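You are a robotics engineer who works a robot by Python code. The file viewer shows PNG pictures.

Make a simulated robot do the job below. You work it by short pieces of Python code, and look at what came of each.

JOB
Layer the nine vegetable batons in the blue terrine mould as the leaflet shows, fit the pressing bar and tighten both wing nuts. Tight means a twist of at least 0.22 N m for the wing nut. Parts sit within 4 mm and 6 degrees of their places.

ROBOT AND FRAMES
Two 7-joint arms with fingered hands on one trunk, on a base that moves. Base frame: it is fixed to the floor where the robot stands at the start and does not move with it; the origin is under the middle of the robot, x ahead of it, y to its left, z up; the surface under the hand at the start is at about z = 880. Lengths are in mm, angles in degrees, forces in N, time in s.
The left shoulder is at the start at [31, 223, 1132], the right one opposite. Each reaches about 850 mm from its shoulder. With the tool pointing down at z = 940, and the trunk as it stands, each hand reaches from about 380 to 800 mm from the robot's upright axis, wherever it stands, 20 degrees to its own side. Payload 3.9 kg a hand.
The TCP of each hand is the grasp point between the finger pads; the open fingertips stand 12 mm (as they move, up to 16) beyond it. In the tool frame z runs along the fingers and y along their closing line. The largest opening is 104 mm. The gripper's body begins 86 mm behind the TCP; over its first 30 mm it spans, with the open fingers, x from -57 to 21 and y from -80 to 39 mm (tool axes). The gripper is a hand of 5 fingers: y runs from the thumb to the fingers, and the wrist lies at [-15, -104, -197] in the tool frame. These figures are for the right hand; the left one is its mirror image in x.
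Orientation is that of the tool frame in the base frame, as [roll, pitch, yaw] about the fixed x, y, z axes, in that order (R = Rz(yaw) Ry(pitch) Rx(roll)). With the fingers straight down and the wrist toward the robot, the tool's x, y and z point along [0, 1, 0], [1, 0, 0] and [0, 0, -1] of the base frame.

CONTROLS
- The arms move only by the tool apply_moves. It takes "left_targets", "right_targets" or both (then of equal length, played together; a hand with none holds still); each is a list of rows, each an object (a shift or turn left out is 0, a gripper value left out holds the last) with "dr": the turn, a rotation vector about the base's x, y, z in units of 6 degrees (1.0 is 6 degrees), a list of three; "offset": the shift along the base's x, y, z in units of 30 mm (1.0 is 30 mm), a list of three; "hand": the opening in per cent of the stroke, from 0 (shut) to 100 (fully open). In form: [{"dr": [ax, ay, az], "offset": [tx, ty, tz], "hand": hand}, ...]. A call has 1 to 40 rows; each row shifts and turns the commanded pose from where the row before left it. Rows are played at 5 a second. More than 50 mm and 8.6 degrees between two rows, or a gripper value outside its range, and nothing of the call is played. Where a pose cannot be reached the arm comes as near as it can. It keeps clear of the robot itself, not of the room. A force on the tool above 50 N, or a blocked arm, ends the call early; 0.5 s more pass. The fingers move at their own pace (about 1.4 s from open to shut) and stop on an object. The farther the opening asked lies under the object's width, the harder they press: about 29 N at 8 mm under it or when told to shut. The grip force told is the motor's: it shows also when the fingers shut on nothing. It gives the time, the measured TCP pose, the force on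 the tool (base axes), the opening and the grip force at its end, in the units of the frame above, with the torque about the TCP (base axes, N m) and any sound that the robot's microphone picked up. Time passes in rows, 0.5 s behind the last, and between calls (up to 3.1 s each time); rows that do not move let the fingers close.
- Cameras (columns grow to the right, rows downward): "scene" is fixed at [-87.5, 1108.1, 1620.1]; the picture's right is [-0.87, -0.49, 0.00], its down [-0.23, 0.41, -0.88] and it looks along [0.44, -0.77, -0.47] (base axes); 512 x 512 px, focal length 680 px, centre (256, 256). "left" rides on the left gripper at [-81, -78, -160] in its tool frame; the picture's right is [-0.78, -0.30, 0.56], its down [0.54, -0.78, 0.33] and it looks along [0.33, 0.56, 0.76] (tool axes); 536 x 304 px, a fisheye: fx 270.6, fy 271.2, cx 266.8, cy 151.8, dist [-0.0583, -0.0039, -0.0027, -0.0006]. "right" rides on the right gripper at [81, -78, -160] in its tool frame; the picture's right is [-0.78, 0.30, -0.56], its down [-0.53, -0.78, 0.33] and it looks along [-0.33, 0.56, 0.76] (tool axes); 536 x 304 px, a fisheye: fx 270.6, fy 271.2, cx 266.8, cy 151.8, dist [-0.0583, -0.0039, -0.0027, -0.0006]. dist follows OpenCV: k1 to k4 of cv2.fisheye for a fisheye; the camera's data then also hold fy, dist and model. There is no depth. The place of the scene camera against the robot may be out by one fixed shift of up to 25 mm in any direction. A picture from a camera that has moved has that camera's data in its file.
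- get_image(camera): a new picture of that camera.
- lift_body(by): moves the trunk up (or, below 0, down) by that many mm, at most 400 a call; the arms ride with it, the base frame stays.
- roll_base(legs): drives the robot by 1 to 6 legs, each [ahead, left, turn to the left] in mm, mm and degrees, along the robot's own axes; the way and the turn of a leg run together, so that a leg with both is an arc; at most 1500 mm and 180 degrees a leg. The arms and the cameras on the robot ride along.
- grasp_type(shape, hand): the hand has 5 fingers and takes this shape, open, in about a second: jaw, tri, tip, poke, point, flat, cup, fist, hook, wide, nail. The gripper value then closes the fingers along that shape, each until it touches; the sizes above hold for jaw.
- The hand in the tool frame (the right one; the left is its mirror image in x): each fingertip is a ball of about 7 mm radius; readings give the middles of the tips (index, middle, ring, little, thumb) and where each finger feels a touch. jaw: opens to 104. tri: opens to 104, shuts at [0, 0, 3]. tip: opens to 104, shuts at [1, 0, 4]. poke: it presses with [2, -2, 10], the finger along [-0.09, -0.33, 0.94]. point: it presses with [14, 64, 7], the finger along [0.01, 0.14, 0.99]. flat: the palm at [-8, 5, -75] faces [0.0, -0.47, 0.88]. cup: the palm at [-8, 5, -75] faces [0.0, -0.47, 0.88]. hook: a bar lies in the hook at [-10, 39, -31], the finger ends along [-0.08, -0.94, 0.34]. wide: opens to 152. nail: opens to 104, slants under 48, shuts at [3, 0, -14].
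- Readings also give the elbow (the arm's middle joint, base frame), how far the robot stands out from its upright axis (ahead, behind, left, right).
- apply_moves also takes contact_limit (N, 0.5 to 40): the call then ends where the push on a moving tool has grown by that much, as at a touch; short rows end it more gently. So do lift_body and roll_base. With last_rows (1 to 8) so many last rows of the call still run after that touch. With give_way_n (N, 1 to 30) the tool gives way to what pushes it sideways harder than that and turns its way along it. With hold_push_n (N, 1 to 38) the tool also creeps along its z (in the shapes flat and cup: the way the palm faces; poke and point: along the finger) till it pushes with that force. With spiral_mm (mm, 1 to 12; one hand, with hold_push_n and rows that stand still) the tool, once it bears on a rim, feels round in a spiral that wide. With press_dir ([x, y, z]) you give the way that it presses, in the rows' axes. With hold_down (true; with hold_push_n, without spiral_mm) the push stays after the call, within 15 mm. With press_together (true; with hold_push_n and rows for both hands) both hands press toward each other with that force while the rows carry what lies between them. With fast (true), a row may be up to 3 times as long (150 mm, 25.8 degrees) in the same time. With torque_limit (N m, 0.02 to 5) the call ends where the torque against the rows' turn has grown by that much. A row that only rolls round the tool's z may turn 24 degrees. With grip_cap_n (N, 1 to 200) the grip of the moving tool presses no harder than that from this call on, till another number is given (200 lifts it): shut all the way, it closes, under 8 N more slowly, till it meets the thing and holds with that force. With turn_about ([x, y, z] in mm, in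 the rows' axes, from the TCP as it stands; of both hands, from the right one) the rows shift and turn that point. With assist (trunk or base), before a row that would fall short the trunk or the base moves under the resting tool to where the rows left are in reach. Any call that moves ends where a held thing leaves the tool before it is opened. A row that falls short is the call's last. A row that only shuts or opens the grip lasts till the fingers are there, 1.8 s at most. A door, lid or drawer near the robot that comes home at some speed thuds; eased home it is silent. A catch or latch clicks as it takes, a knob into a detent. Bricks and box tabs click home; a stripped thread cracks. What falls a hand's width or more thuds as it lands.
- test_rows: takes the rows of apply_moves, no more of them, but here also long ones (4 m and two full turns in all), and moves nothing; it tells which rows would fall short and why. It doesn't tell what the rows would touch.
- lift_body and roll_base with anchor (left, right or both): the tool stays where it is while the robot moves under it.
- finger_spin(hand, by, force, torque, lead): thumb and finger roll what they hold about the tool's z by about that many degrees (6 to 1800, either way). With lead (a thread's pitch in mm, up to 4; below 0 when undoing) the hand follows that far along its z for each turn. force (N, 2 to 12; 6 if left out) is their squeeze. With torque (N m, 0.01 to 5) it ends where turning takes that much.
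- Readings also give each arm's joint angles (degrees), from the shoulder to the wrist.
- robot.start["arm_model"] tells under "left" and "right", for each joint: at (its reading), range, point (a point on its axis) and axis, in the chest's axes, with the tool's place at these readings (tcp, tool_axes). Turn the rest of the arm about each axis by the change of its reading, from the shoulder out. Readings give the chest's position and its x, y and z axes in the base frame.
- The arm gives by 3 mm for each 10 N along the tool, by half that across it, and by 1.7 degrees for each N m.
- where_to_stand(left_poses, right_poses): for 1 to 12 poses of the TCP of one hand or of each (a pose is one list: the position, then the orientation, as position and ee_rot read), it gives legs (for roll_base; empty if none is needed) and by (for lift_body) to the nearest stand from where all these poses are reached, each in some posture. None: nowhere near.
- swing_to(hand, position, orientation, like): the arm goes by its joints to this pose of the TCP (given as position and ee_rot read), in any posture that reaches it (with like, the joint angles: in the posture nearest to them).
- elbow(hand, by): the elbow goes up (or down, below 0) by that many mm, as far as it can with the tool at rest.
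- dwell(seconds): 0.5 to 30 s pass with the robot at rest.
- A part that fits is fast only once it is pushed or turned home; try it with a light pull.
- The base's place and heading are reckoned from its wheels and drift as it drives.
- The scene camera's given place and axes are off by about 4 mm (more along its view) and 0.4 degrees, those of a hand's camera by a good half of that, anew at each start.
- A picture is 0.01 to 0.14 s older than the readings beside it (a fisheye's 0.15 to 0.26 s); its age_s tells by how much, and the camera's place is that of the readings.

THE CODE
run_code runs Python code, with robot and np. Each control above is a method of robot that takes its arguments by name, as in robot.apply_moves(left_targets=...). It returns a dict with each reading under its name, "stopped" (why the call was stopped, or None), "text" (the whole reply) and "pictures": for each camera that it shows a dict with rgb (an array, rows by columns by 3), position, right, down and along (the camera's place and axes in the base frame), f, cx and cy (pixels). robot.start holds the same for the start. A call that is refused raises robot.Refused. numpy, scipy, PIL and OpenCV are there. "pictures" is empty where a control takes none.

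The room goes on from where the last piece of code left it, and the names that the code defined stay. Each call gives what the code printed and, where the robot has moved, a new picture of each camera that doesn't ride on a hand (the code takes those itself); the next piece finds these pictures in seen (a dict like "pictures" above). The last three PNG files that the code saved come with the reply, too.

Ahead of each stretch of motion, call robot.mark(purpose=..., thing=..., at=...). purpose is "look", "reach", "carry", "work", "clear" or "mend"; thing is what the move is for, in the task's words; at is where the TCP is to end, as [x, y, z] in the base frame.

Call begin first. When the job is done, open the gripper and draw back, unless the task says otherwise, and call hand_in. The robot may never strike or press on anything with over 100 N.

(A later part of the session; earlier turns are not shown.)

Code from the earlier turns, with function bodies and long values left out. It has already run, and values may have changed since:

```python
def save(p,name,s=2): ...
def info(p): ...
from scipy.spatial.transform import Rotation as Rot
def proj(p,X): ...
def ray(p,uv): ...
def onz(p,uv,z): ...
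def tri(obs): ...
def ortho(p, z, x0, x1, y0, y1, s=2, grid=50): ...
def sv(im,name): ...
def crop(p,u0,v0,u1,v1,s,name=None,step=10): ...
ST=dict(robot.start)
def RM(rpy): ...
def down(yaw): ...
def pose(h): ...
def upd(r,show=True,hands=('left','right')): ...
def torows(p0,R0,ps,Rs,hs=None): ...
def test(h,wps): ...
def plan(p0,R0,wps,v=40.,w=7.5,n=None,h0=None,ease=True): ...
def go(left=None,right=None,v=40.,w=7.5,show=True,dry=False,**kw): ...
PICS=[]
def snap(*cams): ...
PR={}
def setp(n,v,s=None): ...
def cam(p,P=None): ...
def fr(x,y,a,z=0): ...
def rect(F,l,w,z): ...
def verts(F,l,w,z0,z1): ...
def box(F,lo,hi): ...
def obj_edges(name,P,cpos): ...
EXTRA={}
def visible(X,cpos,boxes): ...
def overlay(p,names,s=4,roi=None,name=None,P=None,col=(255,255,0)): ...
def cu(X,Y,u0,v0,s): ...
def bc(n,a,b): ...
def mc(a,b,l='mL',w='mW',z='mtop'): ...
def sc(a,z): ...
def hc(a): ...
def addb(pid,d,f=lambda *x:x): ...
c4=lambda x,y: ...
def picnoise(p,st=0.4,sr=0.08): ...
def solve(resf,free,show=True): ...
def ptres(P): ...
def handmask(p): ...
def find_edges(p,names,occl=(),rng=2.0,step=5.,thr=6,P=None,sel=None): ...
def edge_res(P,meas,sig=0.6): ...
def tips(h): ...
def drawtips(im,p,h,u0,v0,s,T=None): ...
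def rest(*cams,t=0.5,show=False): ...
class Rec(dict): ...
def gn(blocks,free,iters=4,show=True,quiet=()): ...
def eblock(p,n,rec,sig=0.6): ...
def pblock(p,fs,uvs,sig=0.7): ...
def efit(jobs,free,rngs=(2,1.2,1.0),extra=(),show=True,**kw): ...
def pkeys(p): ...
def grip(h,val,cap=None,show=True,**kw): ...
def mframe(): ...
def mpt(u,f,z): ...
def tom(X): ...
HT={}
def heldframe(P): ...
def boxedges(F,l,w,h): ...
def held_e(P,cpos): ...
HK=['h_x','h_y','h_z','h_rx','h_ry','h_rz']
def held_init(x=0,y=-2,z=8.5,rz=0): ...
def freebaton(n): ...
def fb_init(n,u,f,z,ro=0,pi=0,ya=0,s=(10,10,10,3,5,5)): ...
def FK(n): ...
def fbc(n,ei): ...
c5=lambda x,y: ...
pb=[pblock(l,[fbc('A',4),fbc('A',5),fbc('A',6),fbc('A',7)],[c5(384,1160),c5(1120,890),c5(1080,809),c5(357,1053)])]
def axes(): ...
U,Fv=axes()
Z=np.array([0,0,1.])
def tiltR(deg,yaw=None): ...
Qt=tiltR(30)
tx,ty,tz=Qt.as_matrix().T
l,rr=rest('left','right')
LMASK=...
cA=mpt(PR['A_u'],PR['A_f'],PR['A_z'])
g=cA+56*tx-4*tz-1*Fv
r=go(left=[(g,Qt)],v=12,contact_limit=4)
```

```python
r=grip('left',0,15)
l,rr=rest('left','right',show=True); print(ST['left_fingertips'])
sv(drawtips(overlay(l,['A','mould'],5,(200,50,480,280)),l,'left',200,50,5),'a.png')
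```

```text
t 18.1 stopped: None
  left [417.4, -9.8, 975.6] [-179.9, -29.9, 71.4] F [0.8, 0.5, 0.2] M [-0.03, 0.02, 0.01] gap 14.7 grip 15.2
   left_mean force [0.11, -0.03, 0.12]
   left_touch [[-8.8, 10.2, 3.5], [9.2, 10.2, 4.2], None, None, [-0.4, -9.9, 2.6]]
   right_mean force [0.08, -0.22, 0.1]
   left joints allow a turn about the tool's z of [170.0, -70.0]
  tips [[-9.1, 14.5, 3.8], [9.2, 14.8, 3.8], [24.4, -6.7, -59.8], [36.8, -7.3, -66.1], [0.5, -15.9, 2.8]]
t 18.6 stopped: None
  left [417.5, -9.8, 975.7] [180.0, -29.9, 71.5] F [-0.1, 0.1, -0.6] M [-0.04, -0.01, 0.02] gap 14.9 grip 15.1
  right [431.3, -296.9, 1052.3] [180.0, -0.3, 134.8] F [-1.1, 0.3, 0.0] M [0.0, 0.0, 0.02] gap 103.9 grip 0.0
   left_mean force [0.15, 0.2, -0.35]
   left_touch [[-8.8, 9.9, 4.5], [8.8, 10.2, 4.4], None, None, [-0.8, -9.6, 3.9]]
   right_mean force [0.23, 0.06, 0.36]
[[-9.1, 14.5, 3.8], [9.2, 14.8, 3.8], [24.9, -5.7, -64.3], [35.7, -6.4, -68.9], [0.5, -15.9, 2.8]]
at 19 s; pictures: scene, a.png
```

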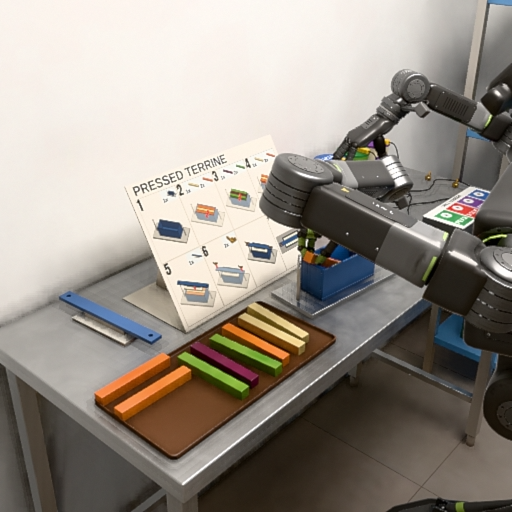

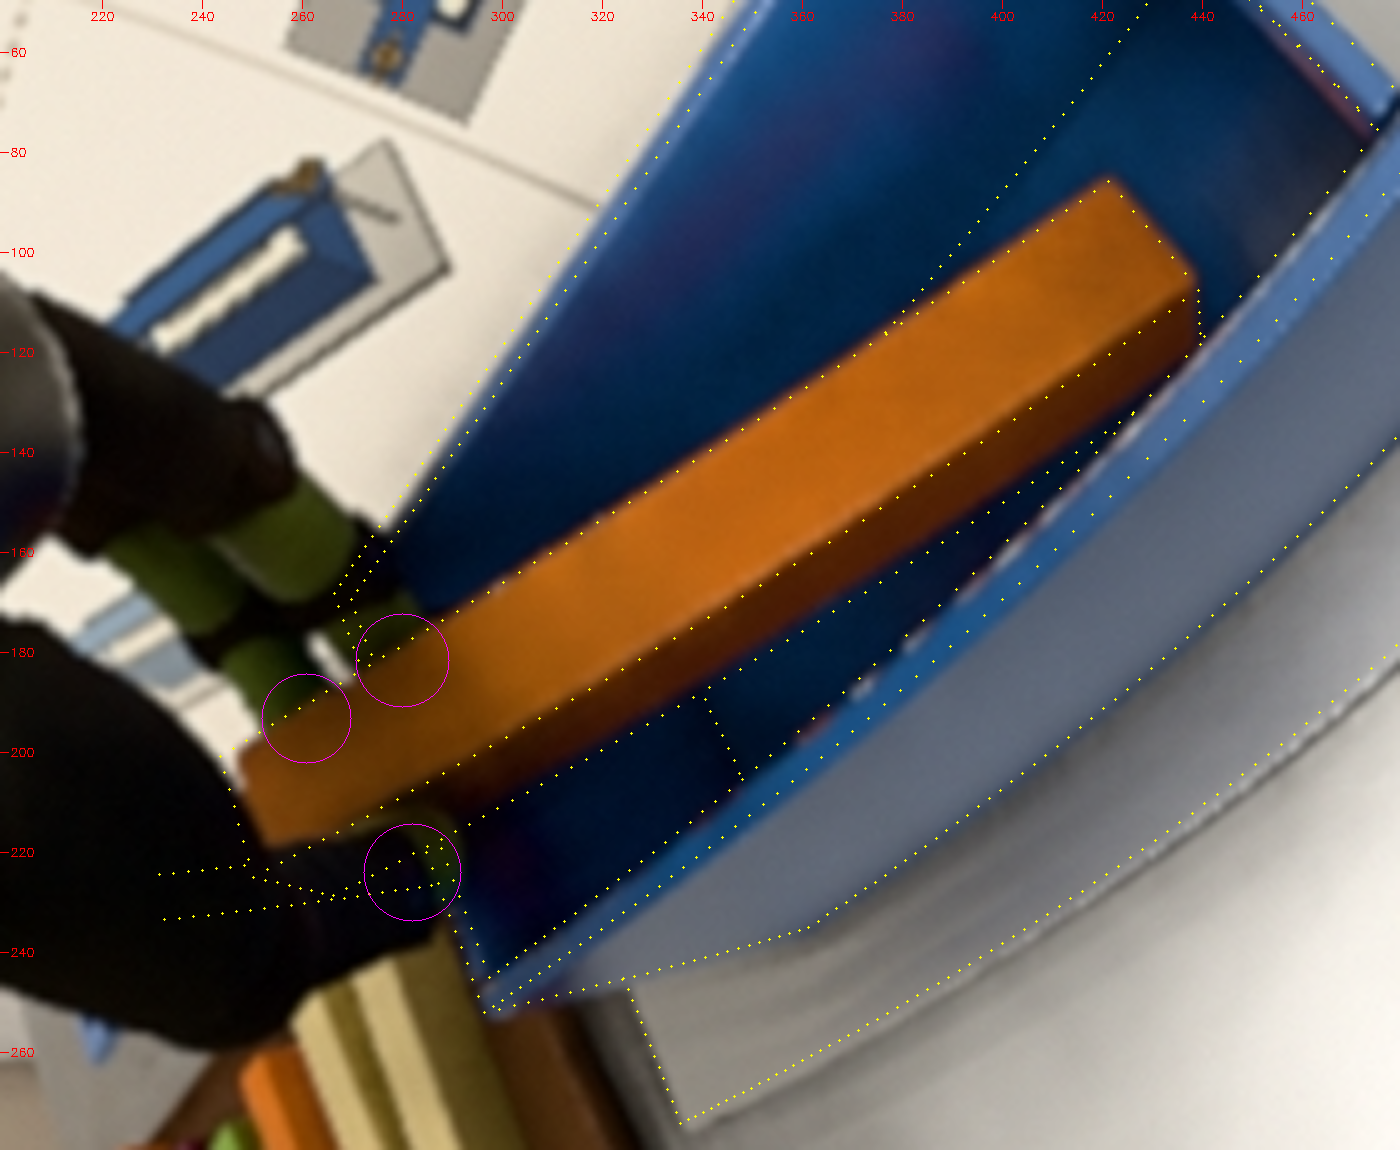

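```python
HSEL={'held':[0,1,2,3,4,5,6,7,8,9,10,11]}
def fit_held(l,rngs=(3,2,1.2,1),show=True,occl=('mould',)):
    HT['tcp']=l['tcp']; l['maskpoly']=l.get('maskpoly',GMASK)
    q=dict(l); q['id']=-1
    return efit([(q,['held'],occl)],HK,rngs=rngs,show=show,step=3.)
GMASK=[[(0,90),(200,100),(256,120),(280,150),(294,174),(292,186),(250,207),(248,215),(290,208),(297,222),(292,250),(250,268),(180,250),(180,304),(0,304)]]
held_init(-57,0.3,4,0); fit_held(l)
p0,Q0=pose('left')
robot.mark(purpose='mend',thing='orange baton',at=list(mpt(64,8,984)))
r=go(left=[(mpt(70,0,981),tiltR(22)),(mpt(64,8,984),tiltR(8))],v=20,w=6)
l,rr=rest('left','right',show=True); print(ST['left_fingertips'])
fit_held(l)
sv(drawtips(overlay(l,['held','mould'],5,(200,50,480,280)),l,'left',200,50,5),'a.png')
```

```text
n 131 med 0.194 h_x=-57.67±0.33 h_y=2.53±0.18 h_z=5.97±0.40 h_rx=-0.53±0.28 h_ry=2.10±0.73 h_rz=-0.82±0.33
t 20.1 stopped: None
  left [424.3, -19.3, 986.9] [-179.9, -8.0, 71.2] F [0.6, 0.8, -0.7] M [0.01, 0.0, 0.03] gap 14.8 grip 14.9
   left_touch [[-8.5, 8.5, 4.4], [8.7, 10.2, 3.9], None, None, [-0.2, -10.2, 3.0]]
   left joints allow a turn about the tool's z of [220.0, -120.0]
t 20.6 stopped: None
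  left [424.3, -19.1, 986.7] [-179.8, -8.1, 71.2] F [-0.3, 0.7, 0.1] M [0.01, 0.01, 0.0] gap 14.8 grip 15.1
  right [431.3, -296.9, 1052.2] [180.0, -0.3, 134.8] F [-0.5, 0.5, -0.1] M [0.0, -0.03, -0.01] gap 103.9 grip 0.1
   left_mean force [0.17, -0.05, -0.76]
   left_touch [[-9.2, 9.1, 3.5], [9.0, 10.2, 4.7], None, None, [0.4, -10.0, 2.4]]
   right_mean force [0.01, 0.07, 0.22]
[[-9.1, 14.5, 3.8], [9.2, 14.8, 3.8], [25.1, -5.3, -65.2], [36.8, -5.7, -70.3], [0.3, -15.9, 2.6]]
n 101 med 0.093 h_x=-54.46±0.47 h_y=0.27±0.34 h_z=4.75±0.88 h_rx=-1.64±0.29 h_ry=1.48±1.14 h_rz=1.41±0.43
at 21 s; pictures: scene, a.png
```

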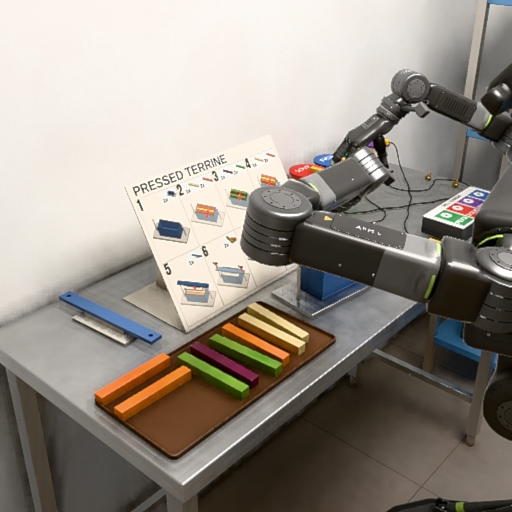

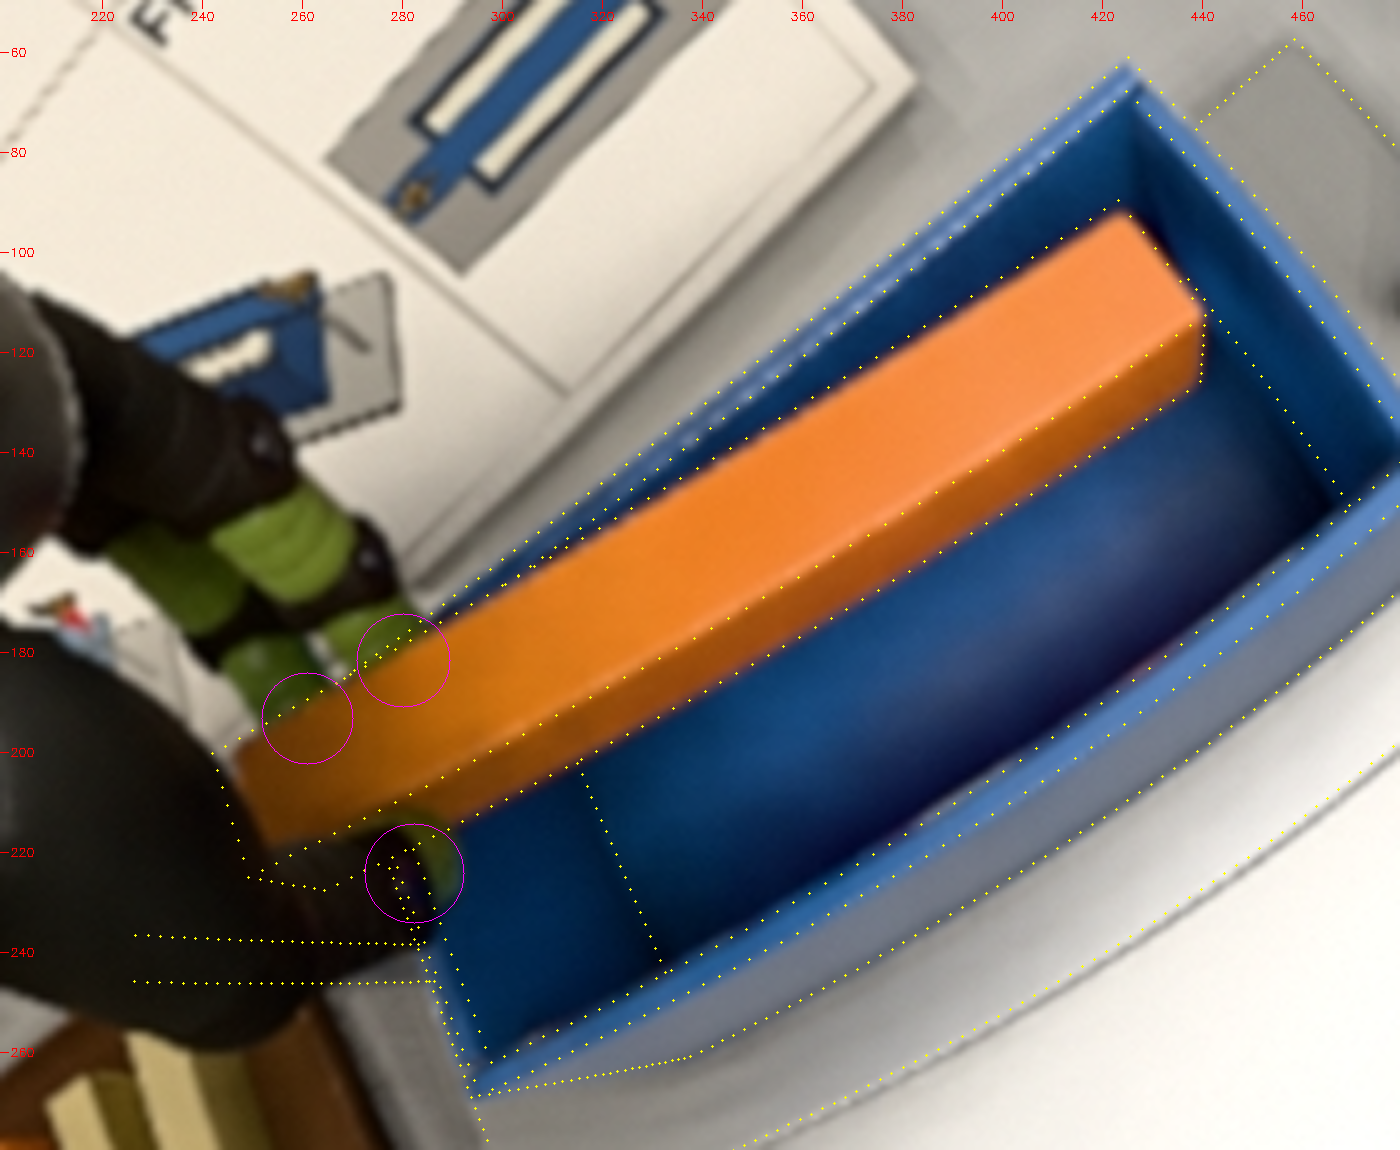

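```python
def heldframe(P):
    p,Q=HT['tcp']; Qh=Rot.from_rotvec(np.radians([P['h_rx'],P['h_ry'],P['h_rz']]))
    c=p+Q.apply(Qh.apply([P['h_x'],0,0])+[0,P['h_y'],P['h_z']])
    return c,(Q*Qh).as_matrix()
def held_init(x=0,y=0,z=4,rz=0,ry=0):
    for k,v,s in zip(HK,(x,y,z,0,ry,rz),(2,0.7,1,3,2,1.5)): setp(k,v,s)
MSEL={'mould':list(range(24))}
def register(p,occl=(),st=0.8,sr=0.15,rngs=(2.5,1.5,1)):
    picnoise(p,st,sr)
    efit([(p,['mould'],occl)],pkeys(p),rngs=rngs,sel=MSEL,show=False,step=4.)
    print(' reg',p['cam'],np.array([PR[k] for k in pkeys(p)]))
def held_report():
    c,M=heldframe(PR); ax=M[:,0]*np.sign(M[:,0]@U)
    e=[tom(c+s*75*ax) for s in(1,-1)]
    roll=np.degrees(np.arcsin(M[2,1]*np.sign(M[:,1]@Fv)))
    print(' held centre(u,f,z)',tom(c),'ends',e[0],e[1],'roll(far side up)',roll.round(1))
def measure(l,rr,occl=(),rngs=(3,2,1.2,1),pics=True):
    HT['tcp']=l['tcp']; l['maskpoly']=GMASK
    register(l,['held']+list(occl)); register(rr,['held']+list(occl))
    # the left picture's correction is the hand's own pose error: move the hand with it
    qa=cam(l); qb=cam(dict(l,id=-1))
    Aa=np.stack([qa['right'],qa['down'],qa['along']],1); Ab=np.stack([qb['right'],qb['down'],qb['along']],1); D=Rot.from_matrix(Aa@Ab.T)
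    p,Q=l['tcp']; HT['tcp']=(qa['position']+D.apply(p-qb['position']),D*Q); HT['read']=l['tcp']
    print(' tcp corr (u,f,z)',tom(HT['tcp'][0])-tom(p))
    efit([(l,['held'],['mould']),(rr,['held'],['mould'])],HK,rngs=rngs,step=3.)
    held_report()
    if pics:
        overlay(l,['held','mould']+list(occl),5,(200,50,500,290),'a.png'); overlay(rr,['held','mould']+list(occl),8,(70,0,210,135),'b.png')
held_init(-56.5,0,4,0,2)
measure(l,rr)
```

```text
reg left [ 0.82 -0.11  0.51  0.22 -0.02 -0.03]
 reg right [-0.14  0.69  0.22 -0.17  0.06 -0.04]
 tcp corr (u,f,z) [-0.74  0.79 -0.77]
n 225 med 0.196 h_x=-56.22±0.14 h_y=1.65±0.19 h_z=3.67±0.46 h_rx=-1.36±0.27 h_ry=3.99±0.28 h_rz=0.49±0.11
 held centre(u,f,z) [  9.77  10.31 970.58] ends [ 83.12  10.94 986.21] [-63.58   9.67 954.95] roll(far side up) 1.2
at 21 s; pictures: a.png, b.png
```

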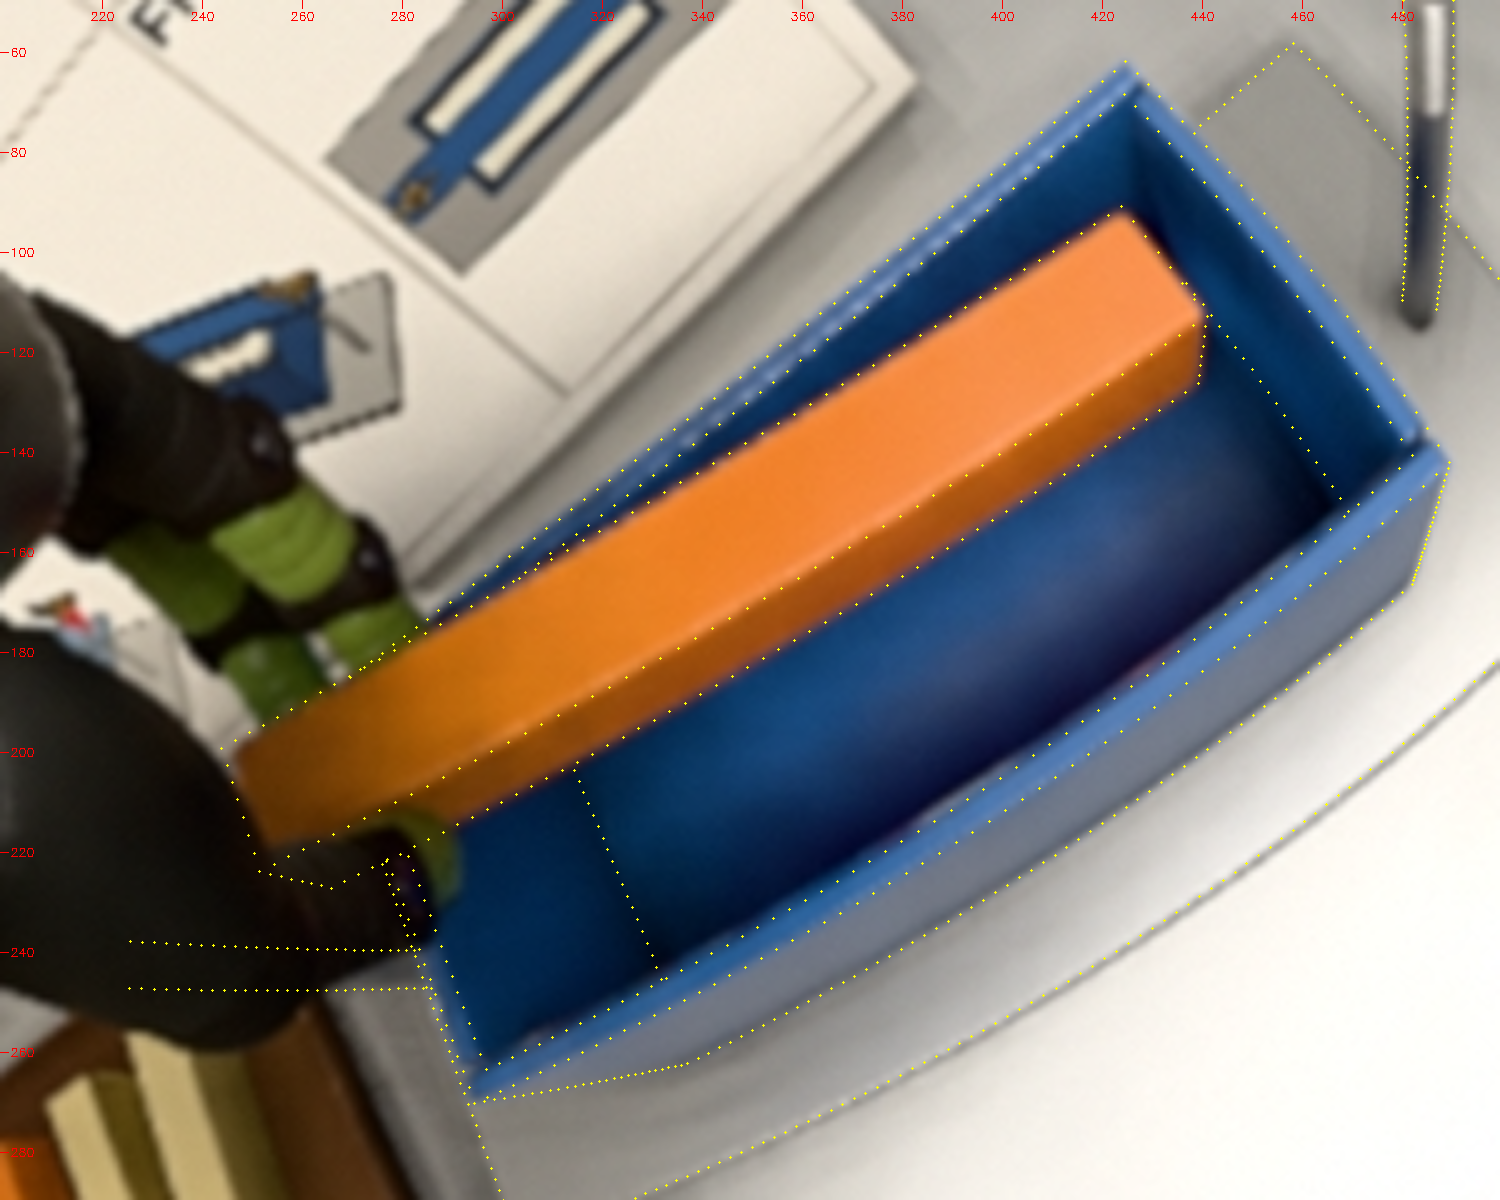

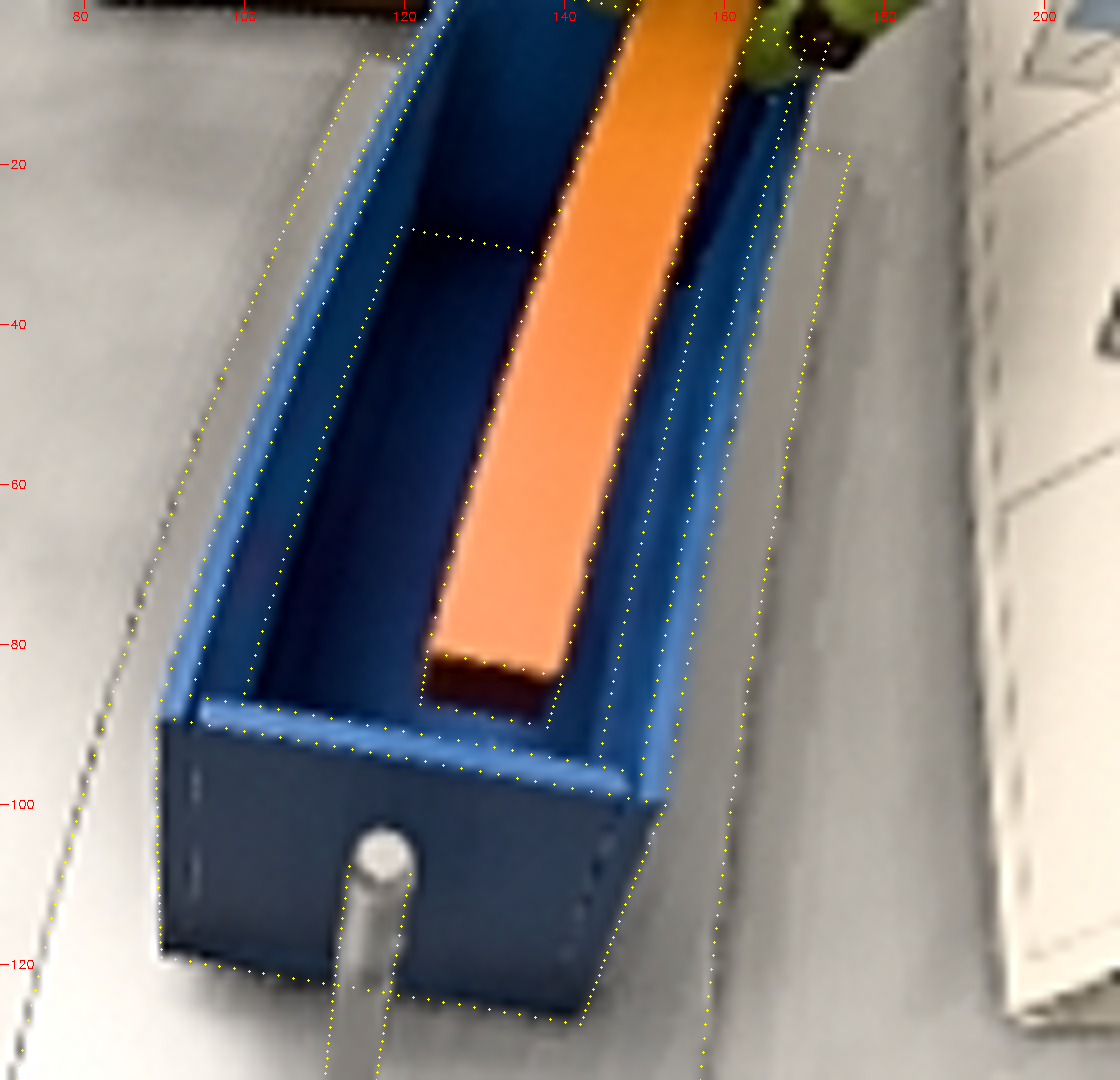

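```python
def place_pose(u,f,ztcp,pitch=0.,roll=True):
    """TCP reading that puts the held baton's centre at (u,f), parallel to the mould"""
    c,M=heldframe(PR); p,Q=HT['tcp']; pr,Qr=HT['read']
    Md=tiltR(pitch)
    D=Md*Rot.from_matrix(M).inv()
    if not roll:
        rv=D.as_rotvec(); D=Rot.from_rotvec(rv-U*(rv@U))
    pn=mpt(u,f,0)+D.apply(p-c); pn[2]=ztcp
    return pr+(pn-p),D*Qr
pp,QQ=place_pose(0,20,978,3); print(tom(pp),QQ.as_euler('xyz',degrees=True))
robot.mark(purpose='carry',thing='orange baton',at=list(pp))
p0,Q0=pose('left')
mid=pp.copy(); mid[2]=985
r=go(left=[(mid,QQ),(pp,QQ)],v=12,w=5)
l,rr=rest('left','right',show=True)
measure(l,rr); print(tom(tips('left'))[[0,1,4]])
```

```text
[ 56.94  17.64 978.77] [-178.46    0.91   71.78]
t 21.9 stopped: None
  left [429.8, -30.4, 976.7] [-178.9, 0.9, 71.6] F [-0.8, -1.1, 0.1] M [0.03, -0.03, 0.01] gap 14.8 grip 15.0
   left_touch [[-8.7, 9.8, 4.5], [8.5, 10.1, 4.5], None, None, [0.3, -10.4, 3.2]]
   left joints allow a turn about the tool's z of [220.0, -130.0]
t 22.4 stopped: None
  left [429.7, -30.1, 976.7] [-178.8, 1.0, 71.6] F [-0.1, 0.2, 0.2] M [-0.03, 0.03, 0.02] gap 14.8 grip 14.9
  right [431.3, -296.9, 1052.2] [-180.0, -0.3, 134.9] F [-0.4, 0.1, 0.5] M [0.01, 0.0, 0.0] gap 103.9 grip 0.0
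   left_mean force [-0.03, 0.21, -0.5]
   left_touch [[-9.0, 10.0, 4.7], [8.6, 9.6, 4.5], None, None, [0.0, -10.0, 3.7]]
   right_mean force [-0.42, -0.12, -0.38]
 reg left [-0.71  0.11  0.07 -0.03 -0.06  0.18]
 reg right [-0.13  0.47  0.31 -0.19  0.05 -0.04]
 tcp corr (u,f,z) [0.95 0.16 0.44]
n 251 med 0.13 h_x=-57.36±0.17 h_y=1.67±0.16 h_z=1.66±0.46 h_rx=-1.48±0.23 h_ry=4.54±0.28 h_rz=0.14±0.10
 held centre(u,f,z) [  0.03  18.98 971.74] ends [ 74.87  18.75 976.58] [-74.82  19.2  966.91] roll(far side up) 0.2
[[ 47.27  31.5  972.76]
 [ 65.57  31.65 972.43]
 [ 56.46   1.06 974.43]]
at 22 s; pictures: scene, a.png, b.png
```

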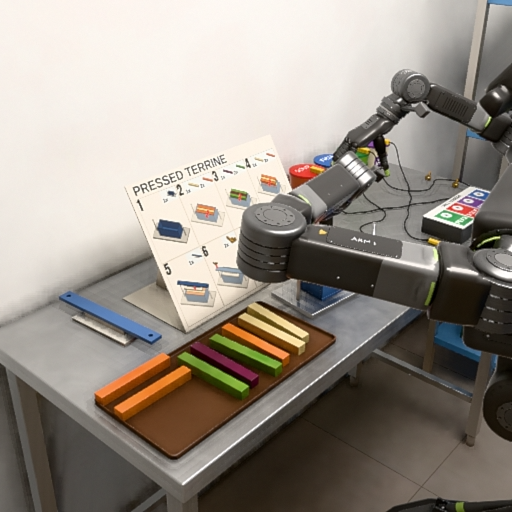

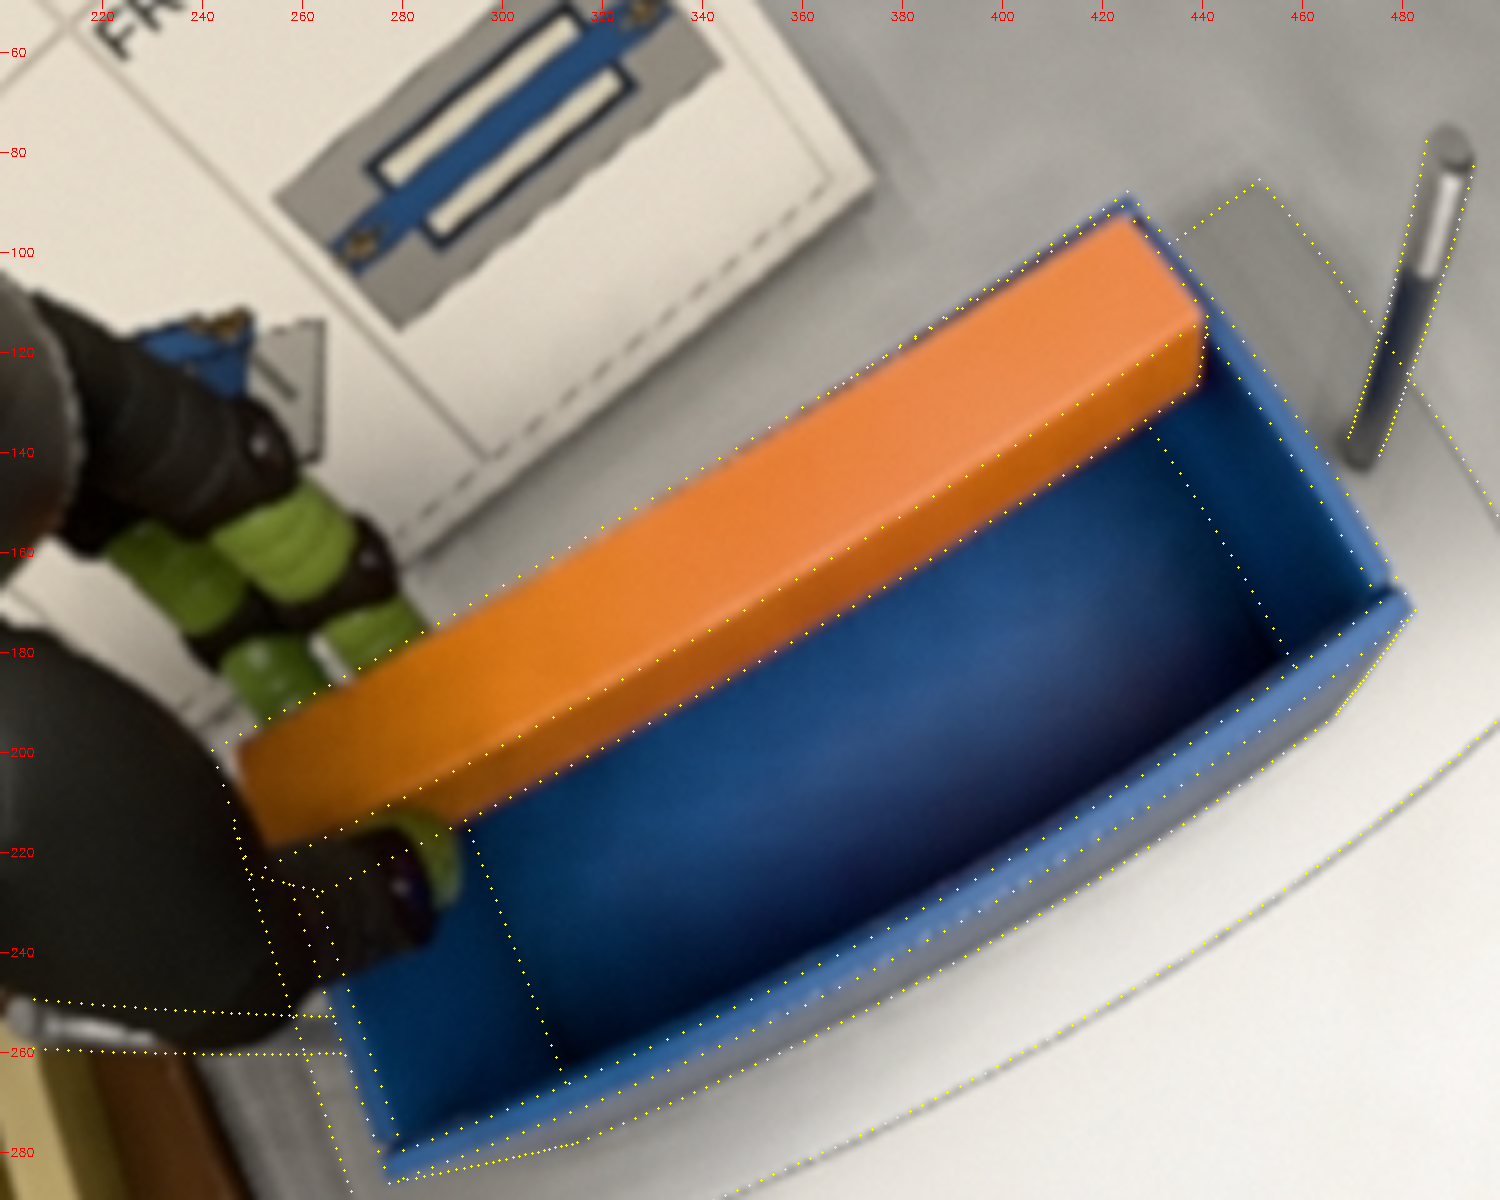

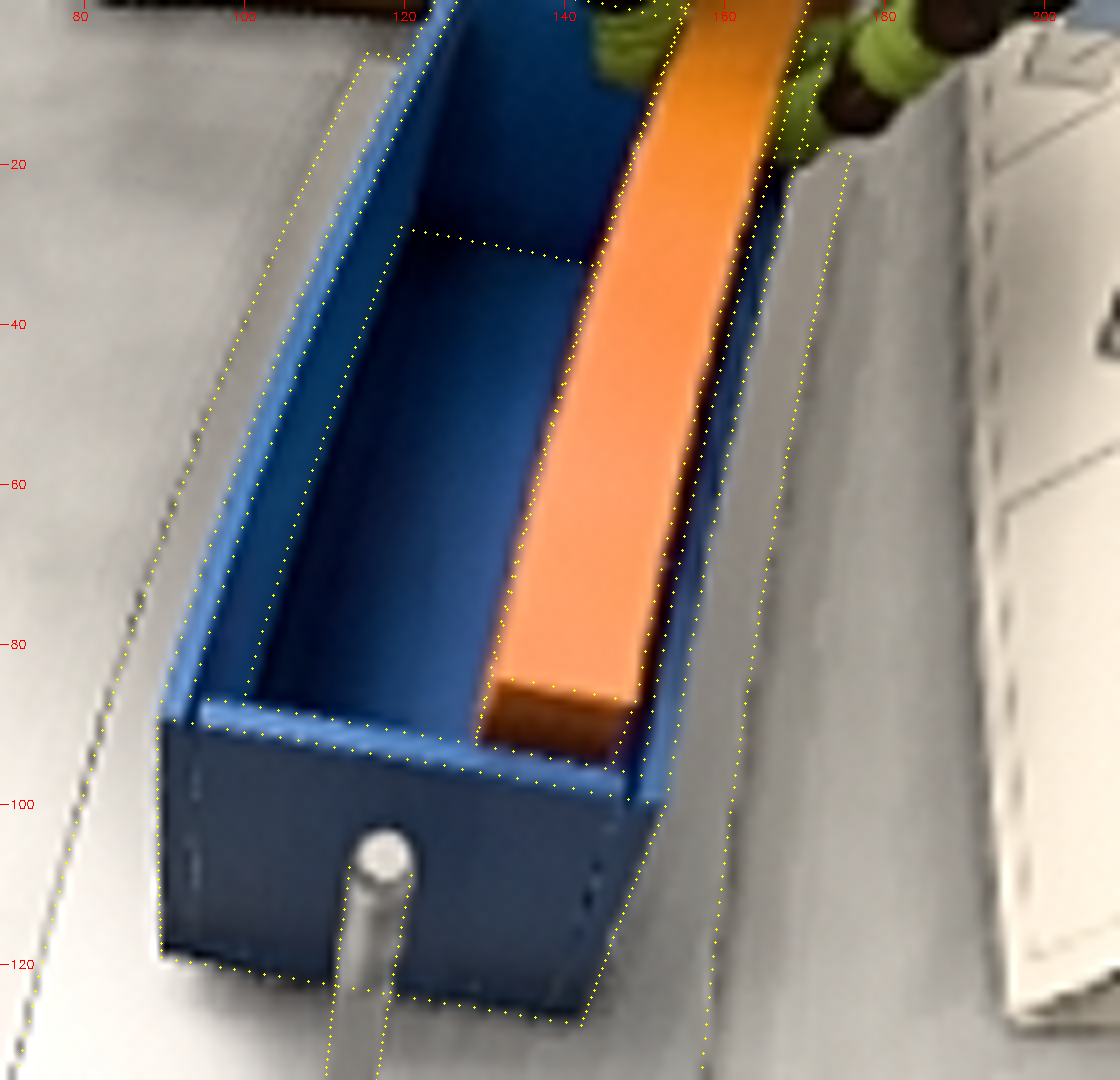

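```python
pp,QQ=place_pose(-0.3,22.0,976.0,2); print(tom(pp),QQ.as_euler('xyz',degrees=True))
r=go(left=[(pp,QQ)],v=12,w=5)
l,rr=rest('left','right',show=True)
measure(l,rr); print(tom(tips('left'))[[0,1,4]])
```

```text
[ 56.14  20.21 975.56] [-178.57    2.7    71.45]
t 23.0 stopped: None
  left [432.8, -31.6, 976.9] [-178.5, 2.8, 71.6] F [0.2, -0.2, 1.2] M [0.03, -0.05, 0.01] gap 14.9 grip 15.5
   left_touch [[-9.7, 8.3, 4.2], [10.6, 10.1, 4.6], None, None, [-0.7, -11.1, 3.6]]
   left joints allow a turn about the tool's z of [210.0, -130.0]
t 23.5 stopped: None
  left [433.0, -31.7, 976.7] [-178.5, 2.6, 71.7] F [-0.7, 0.0, 1.9] M [0.01, -0.03, 0.03] gap 15.0 grip 15.4
  right [431.1, -296.9, 1052.3] [-180.0, -0.3, 134.9] F [0.9, -0.8, -0.3] M [-0.04, 0.0, -0.01] gap 103.9 grip 0.1
   left_mean force [-0.23, 0.19, 2.0]
   left_touch [[-9.0, 9.0, 4.5], [9.5, 10.2, 5.7], None, None, [-0.1, -10.4, 2.7]]
   right_mean force [0.24, -0.27, 0.4]
 reg left [-0.61 -0.79  0.35  0.05 -0.25 -0.07]
 reg right [ 0.27  0.89  0.15 -0.13  0.01 -0.01]
 tcp corr (u,f,z) [0.76 1.4  0.73]
n 264 med 0.155 h_x=-56.41±0.14 h_y=0.41±0.15 h_z=3.52±0.45 h_rx=-1.73±0.23 h_ry=4.68±0.26 h_rz=1.03±0.09
 held centre(u,f,z) [  0.11  21.97 971.72] ends [ 75.06  22.51 974.62] [-74.83  21.43 968.82] roll(far side up) 0.4
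[[ 46.74  35.13 972.94]
 [ 65.02  35.26 972.1 ]
 [ 55.92   4.69 974.51]]
at 24 s; pictures: scene, a.png, b.png
```

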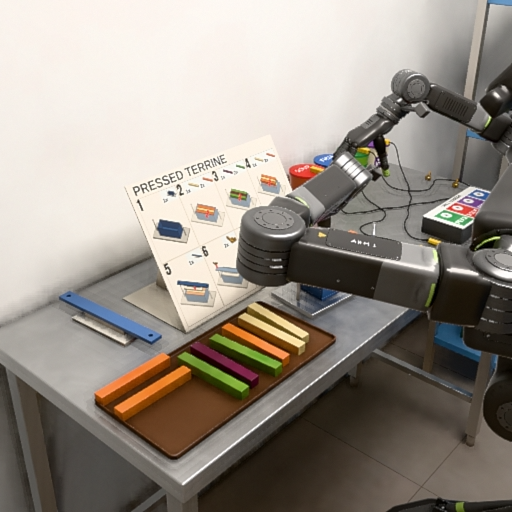

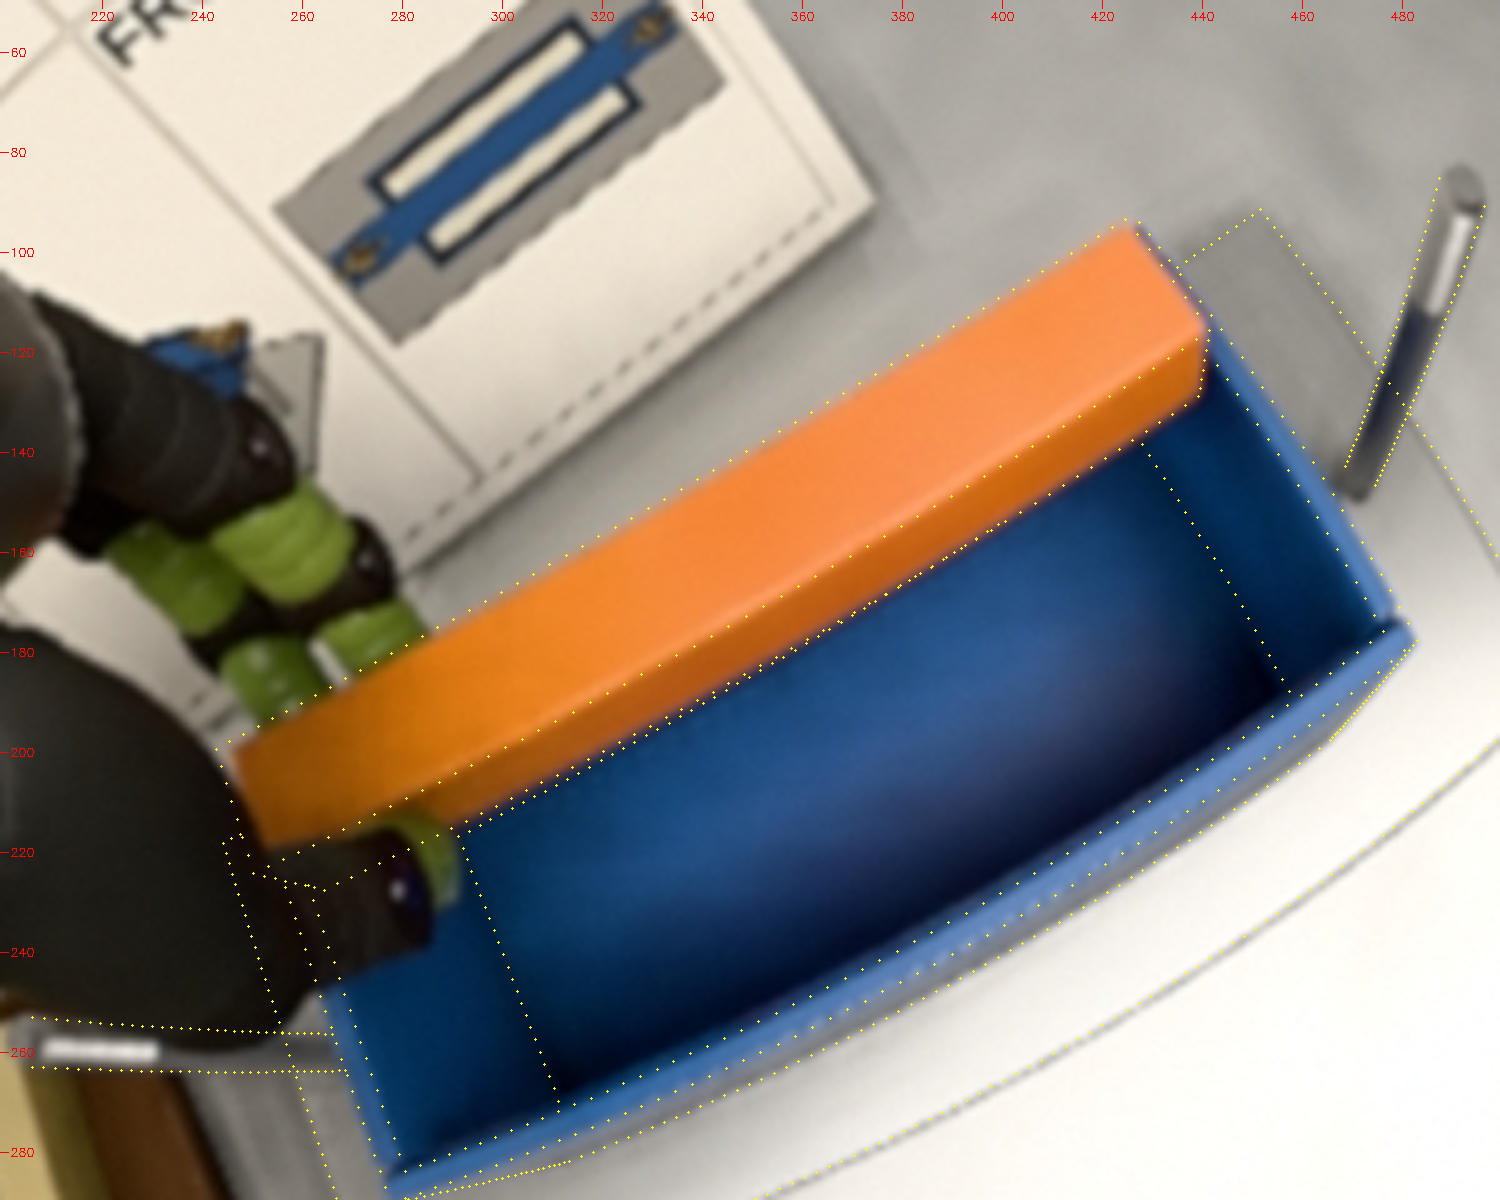

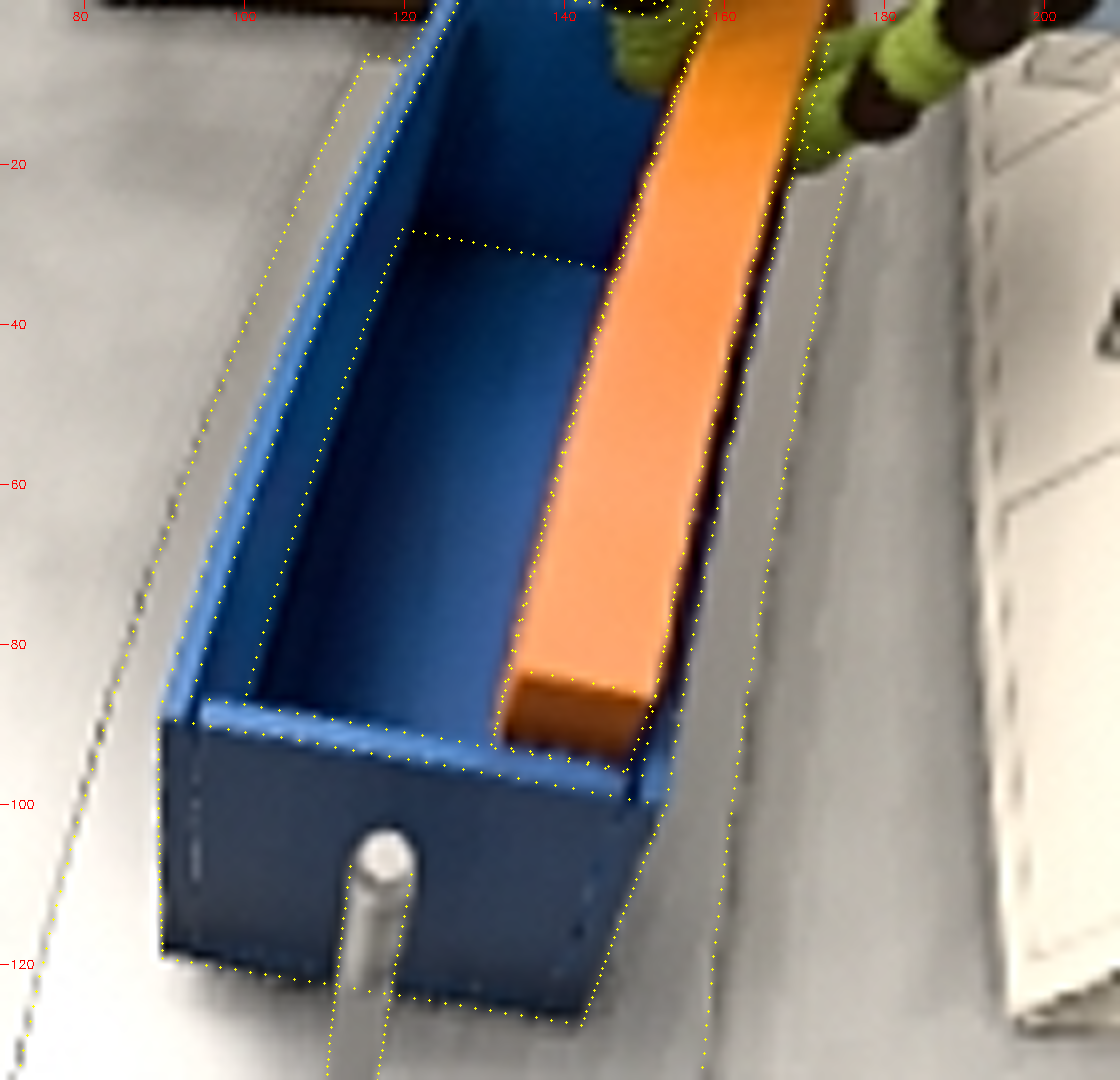

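```python
def nudge(h,d,rv=(0,0,0),n=1,show=True,**kw):
    rows=[{'offset':[float(x)/30/n for x in d],'dr':[float(x)/6/n for x in rv]} for i in range(n)]
    return upd(robot.apply_moves(**{h+'_targets':rows},**kw),show,hands=(h,))
r=nudge('left',-0.8*Fv+1.2*Z)
l,rr=rest('left','right',show=True)
measure(l,rr); print(tom(tips('left'))[[0,1,4]])
```

```text
t 24.6 stopped: None
  left [432.6, -30.4, 977.8] [-178.5, 2.7, 71.7] F [-0.4, -1.1, -0.5] M [0.01, -0.03, 0.03] gap 14.9 grip 15.5
   left_touch [[-9.4, 9.5, 4.4], [8.2, 10.1, 3.5], None, None, [-0.3, -10.7, 4.1]]
   left joints allow a turn about the tool's z of [210.0, -130.0]
t 25.1 stopped: None
  left [432.6, -30.5, 977.9] [-178.5, 2.7, 71.7] F [-0.5, -0.9, -1.1] M [0.05, -0.04, 0.0] gap 14.9 grip 14.9
  right [431.3, -296.9, 1052.3] [-180.0, -0.3, 134.9] F [-0.8, 0.6, 0.3] M [-0.01, -0.01, 0.01] gap 103.9 grip 0.0
   left_mean force [0.57, -0.18, -0.75]
   left_touch [[-8.8, 8.4, 4.1], [9.3, 9.2, 3.8], None, None, [0.7, -11.2, 2.7]]
   right_mean force [-0.18, -0.04, 0.04]
 reg left [-0.42 -0.57  0.81 -0.01 -0.17  0.14]
 reg right [ 0.15  0.56  0.25 -0.17  0.02 -0.04]
 tcp corr (u,f,z) [0.85 1.17 0.08]
n 266 med 0.184 h_x=-57.52±0.15 h_y=0.84±0.15 h_z=1.65±0.46 h_rx=-2.01±0.24 h_ry=4.67±0.27 h_rz=0.98±0.09
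 held centre(u,f,z) [  0.18  21.35 974.13] ends [ 75.12  22.01 976.98] [-74.76  20.68 971.28] roll(far side up) 0.6
[[ 47.73  34.37 974.16]
 [ 66.02  34.49 973.29]
 [ 56.92   3.92 975.71]]
at 25 s; pictures: scene, a.png, b.png
```

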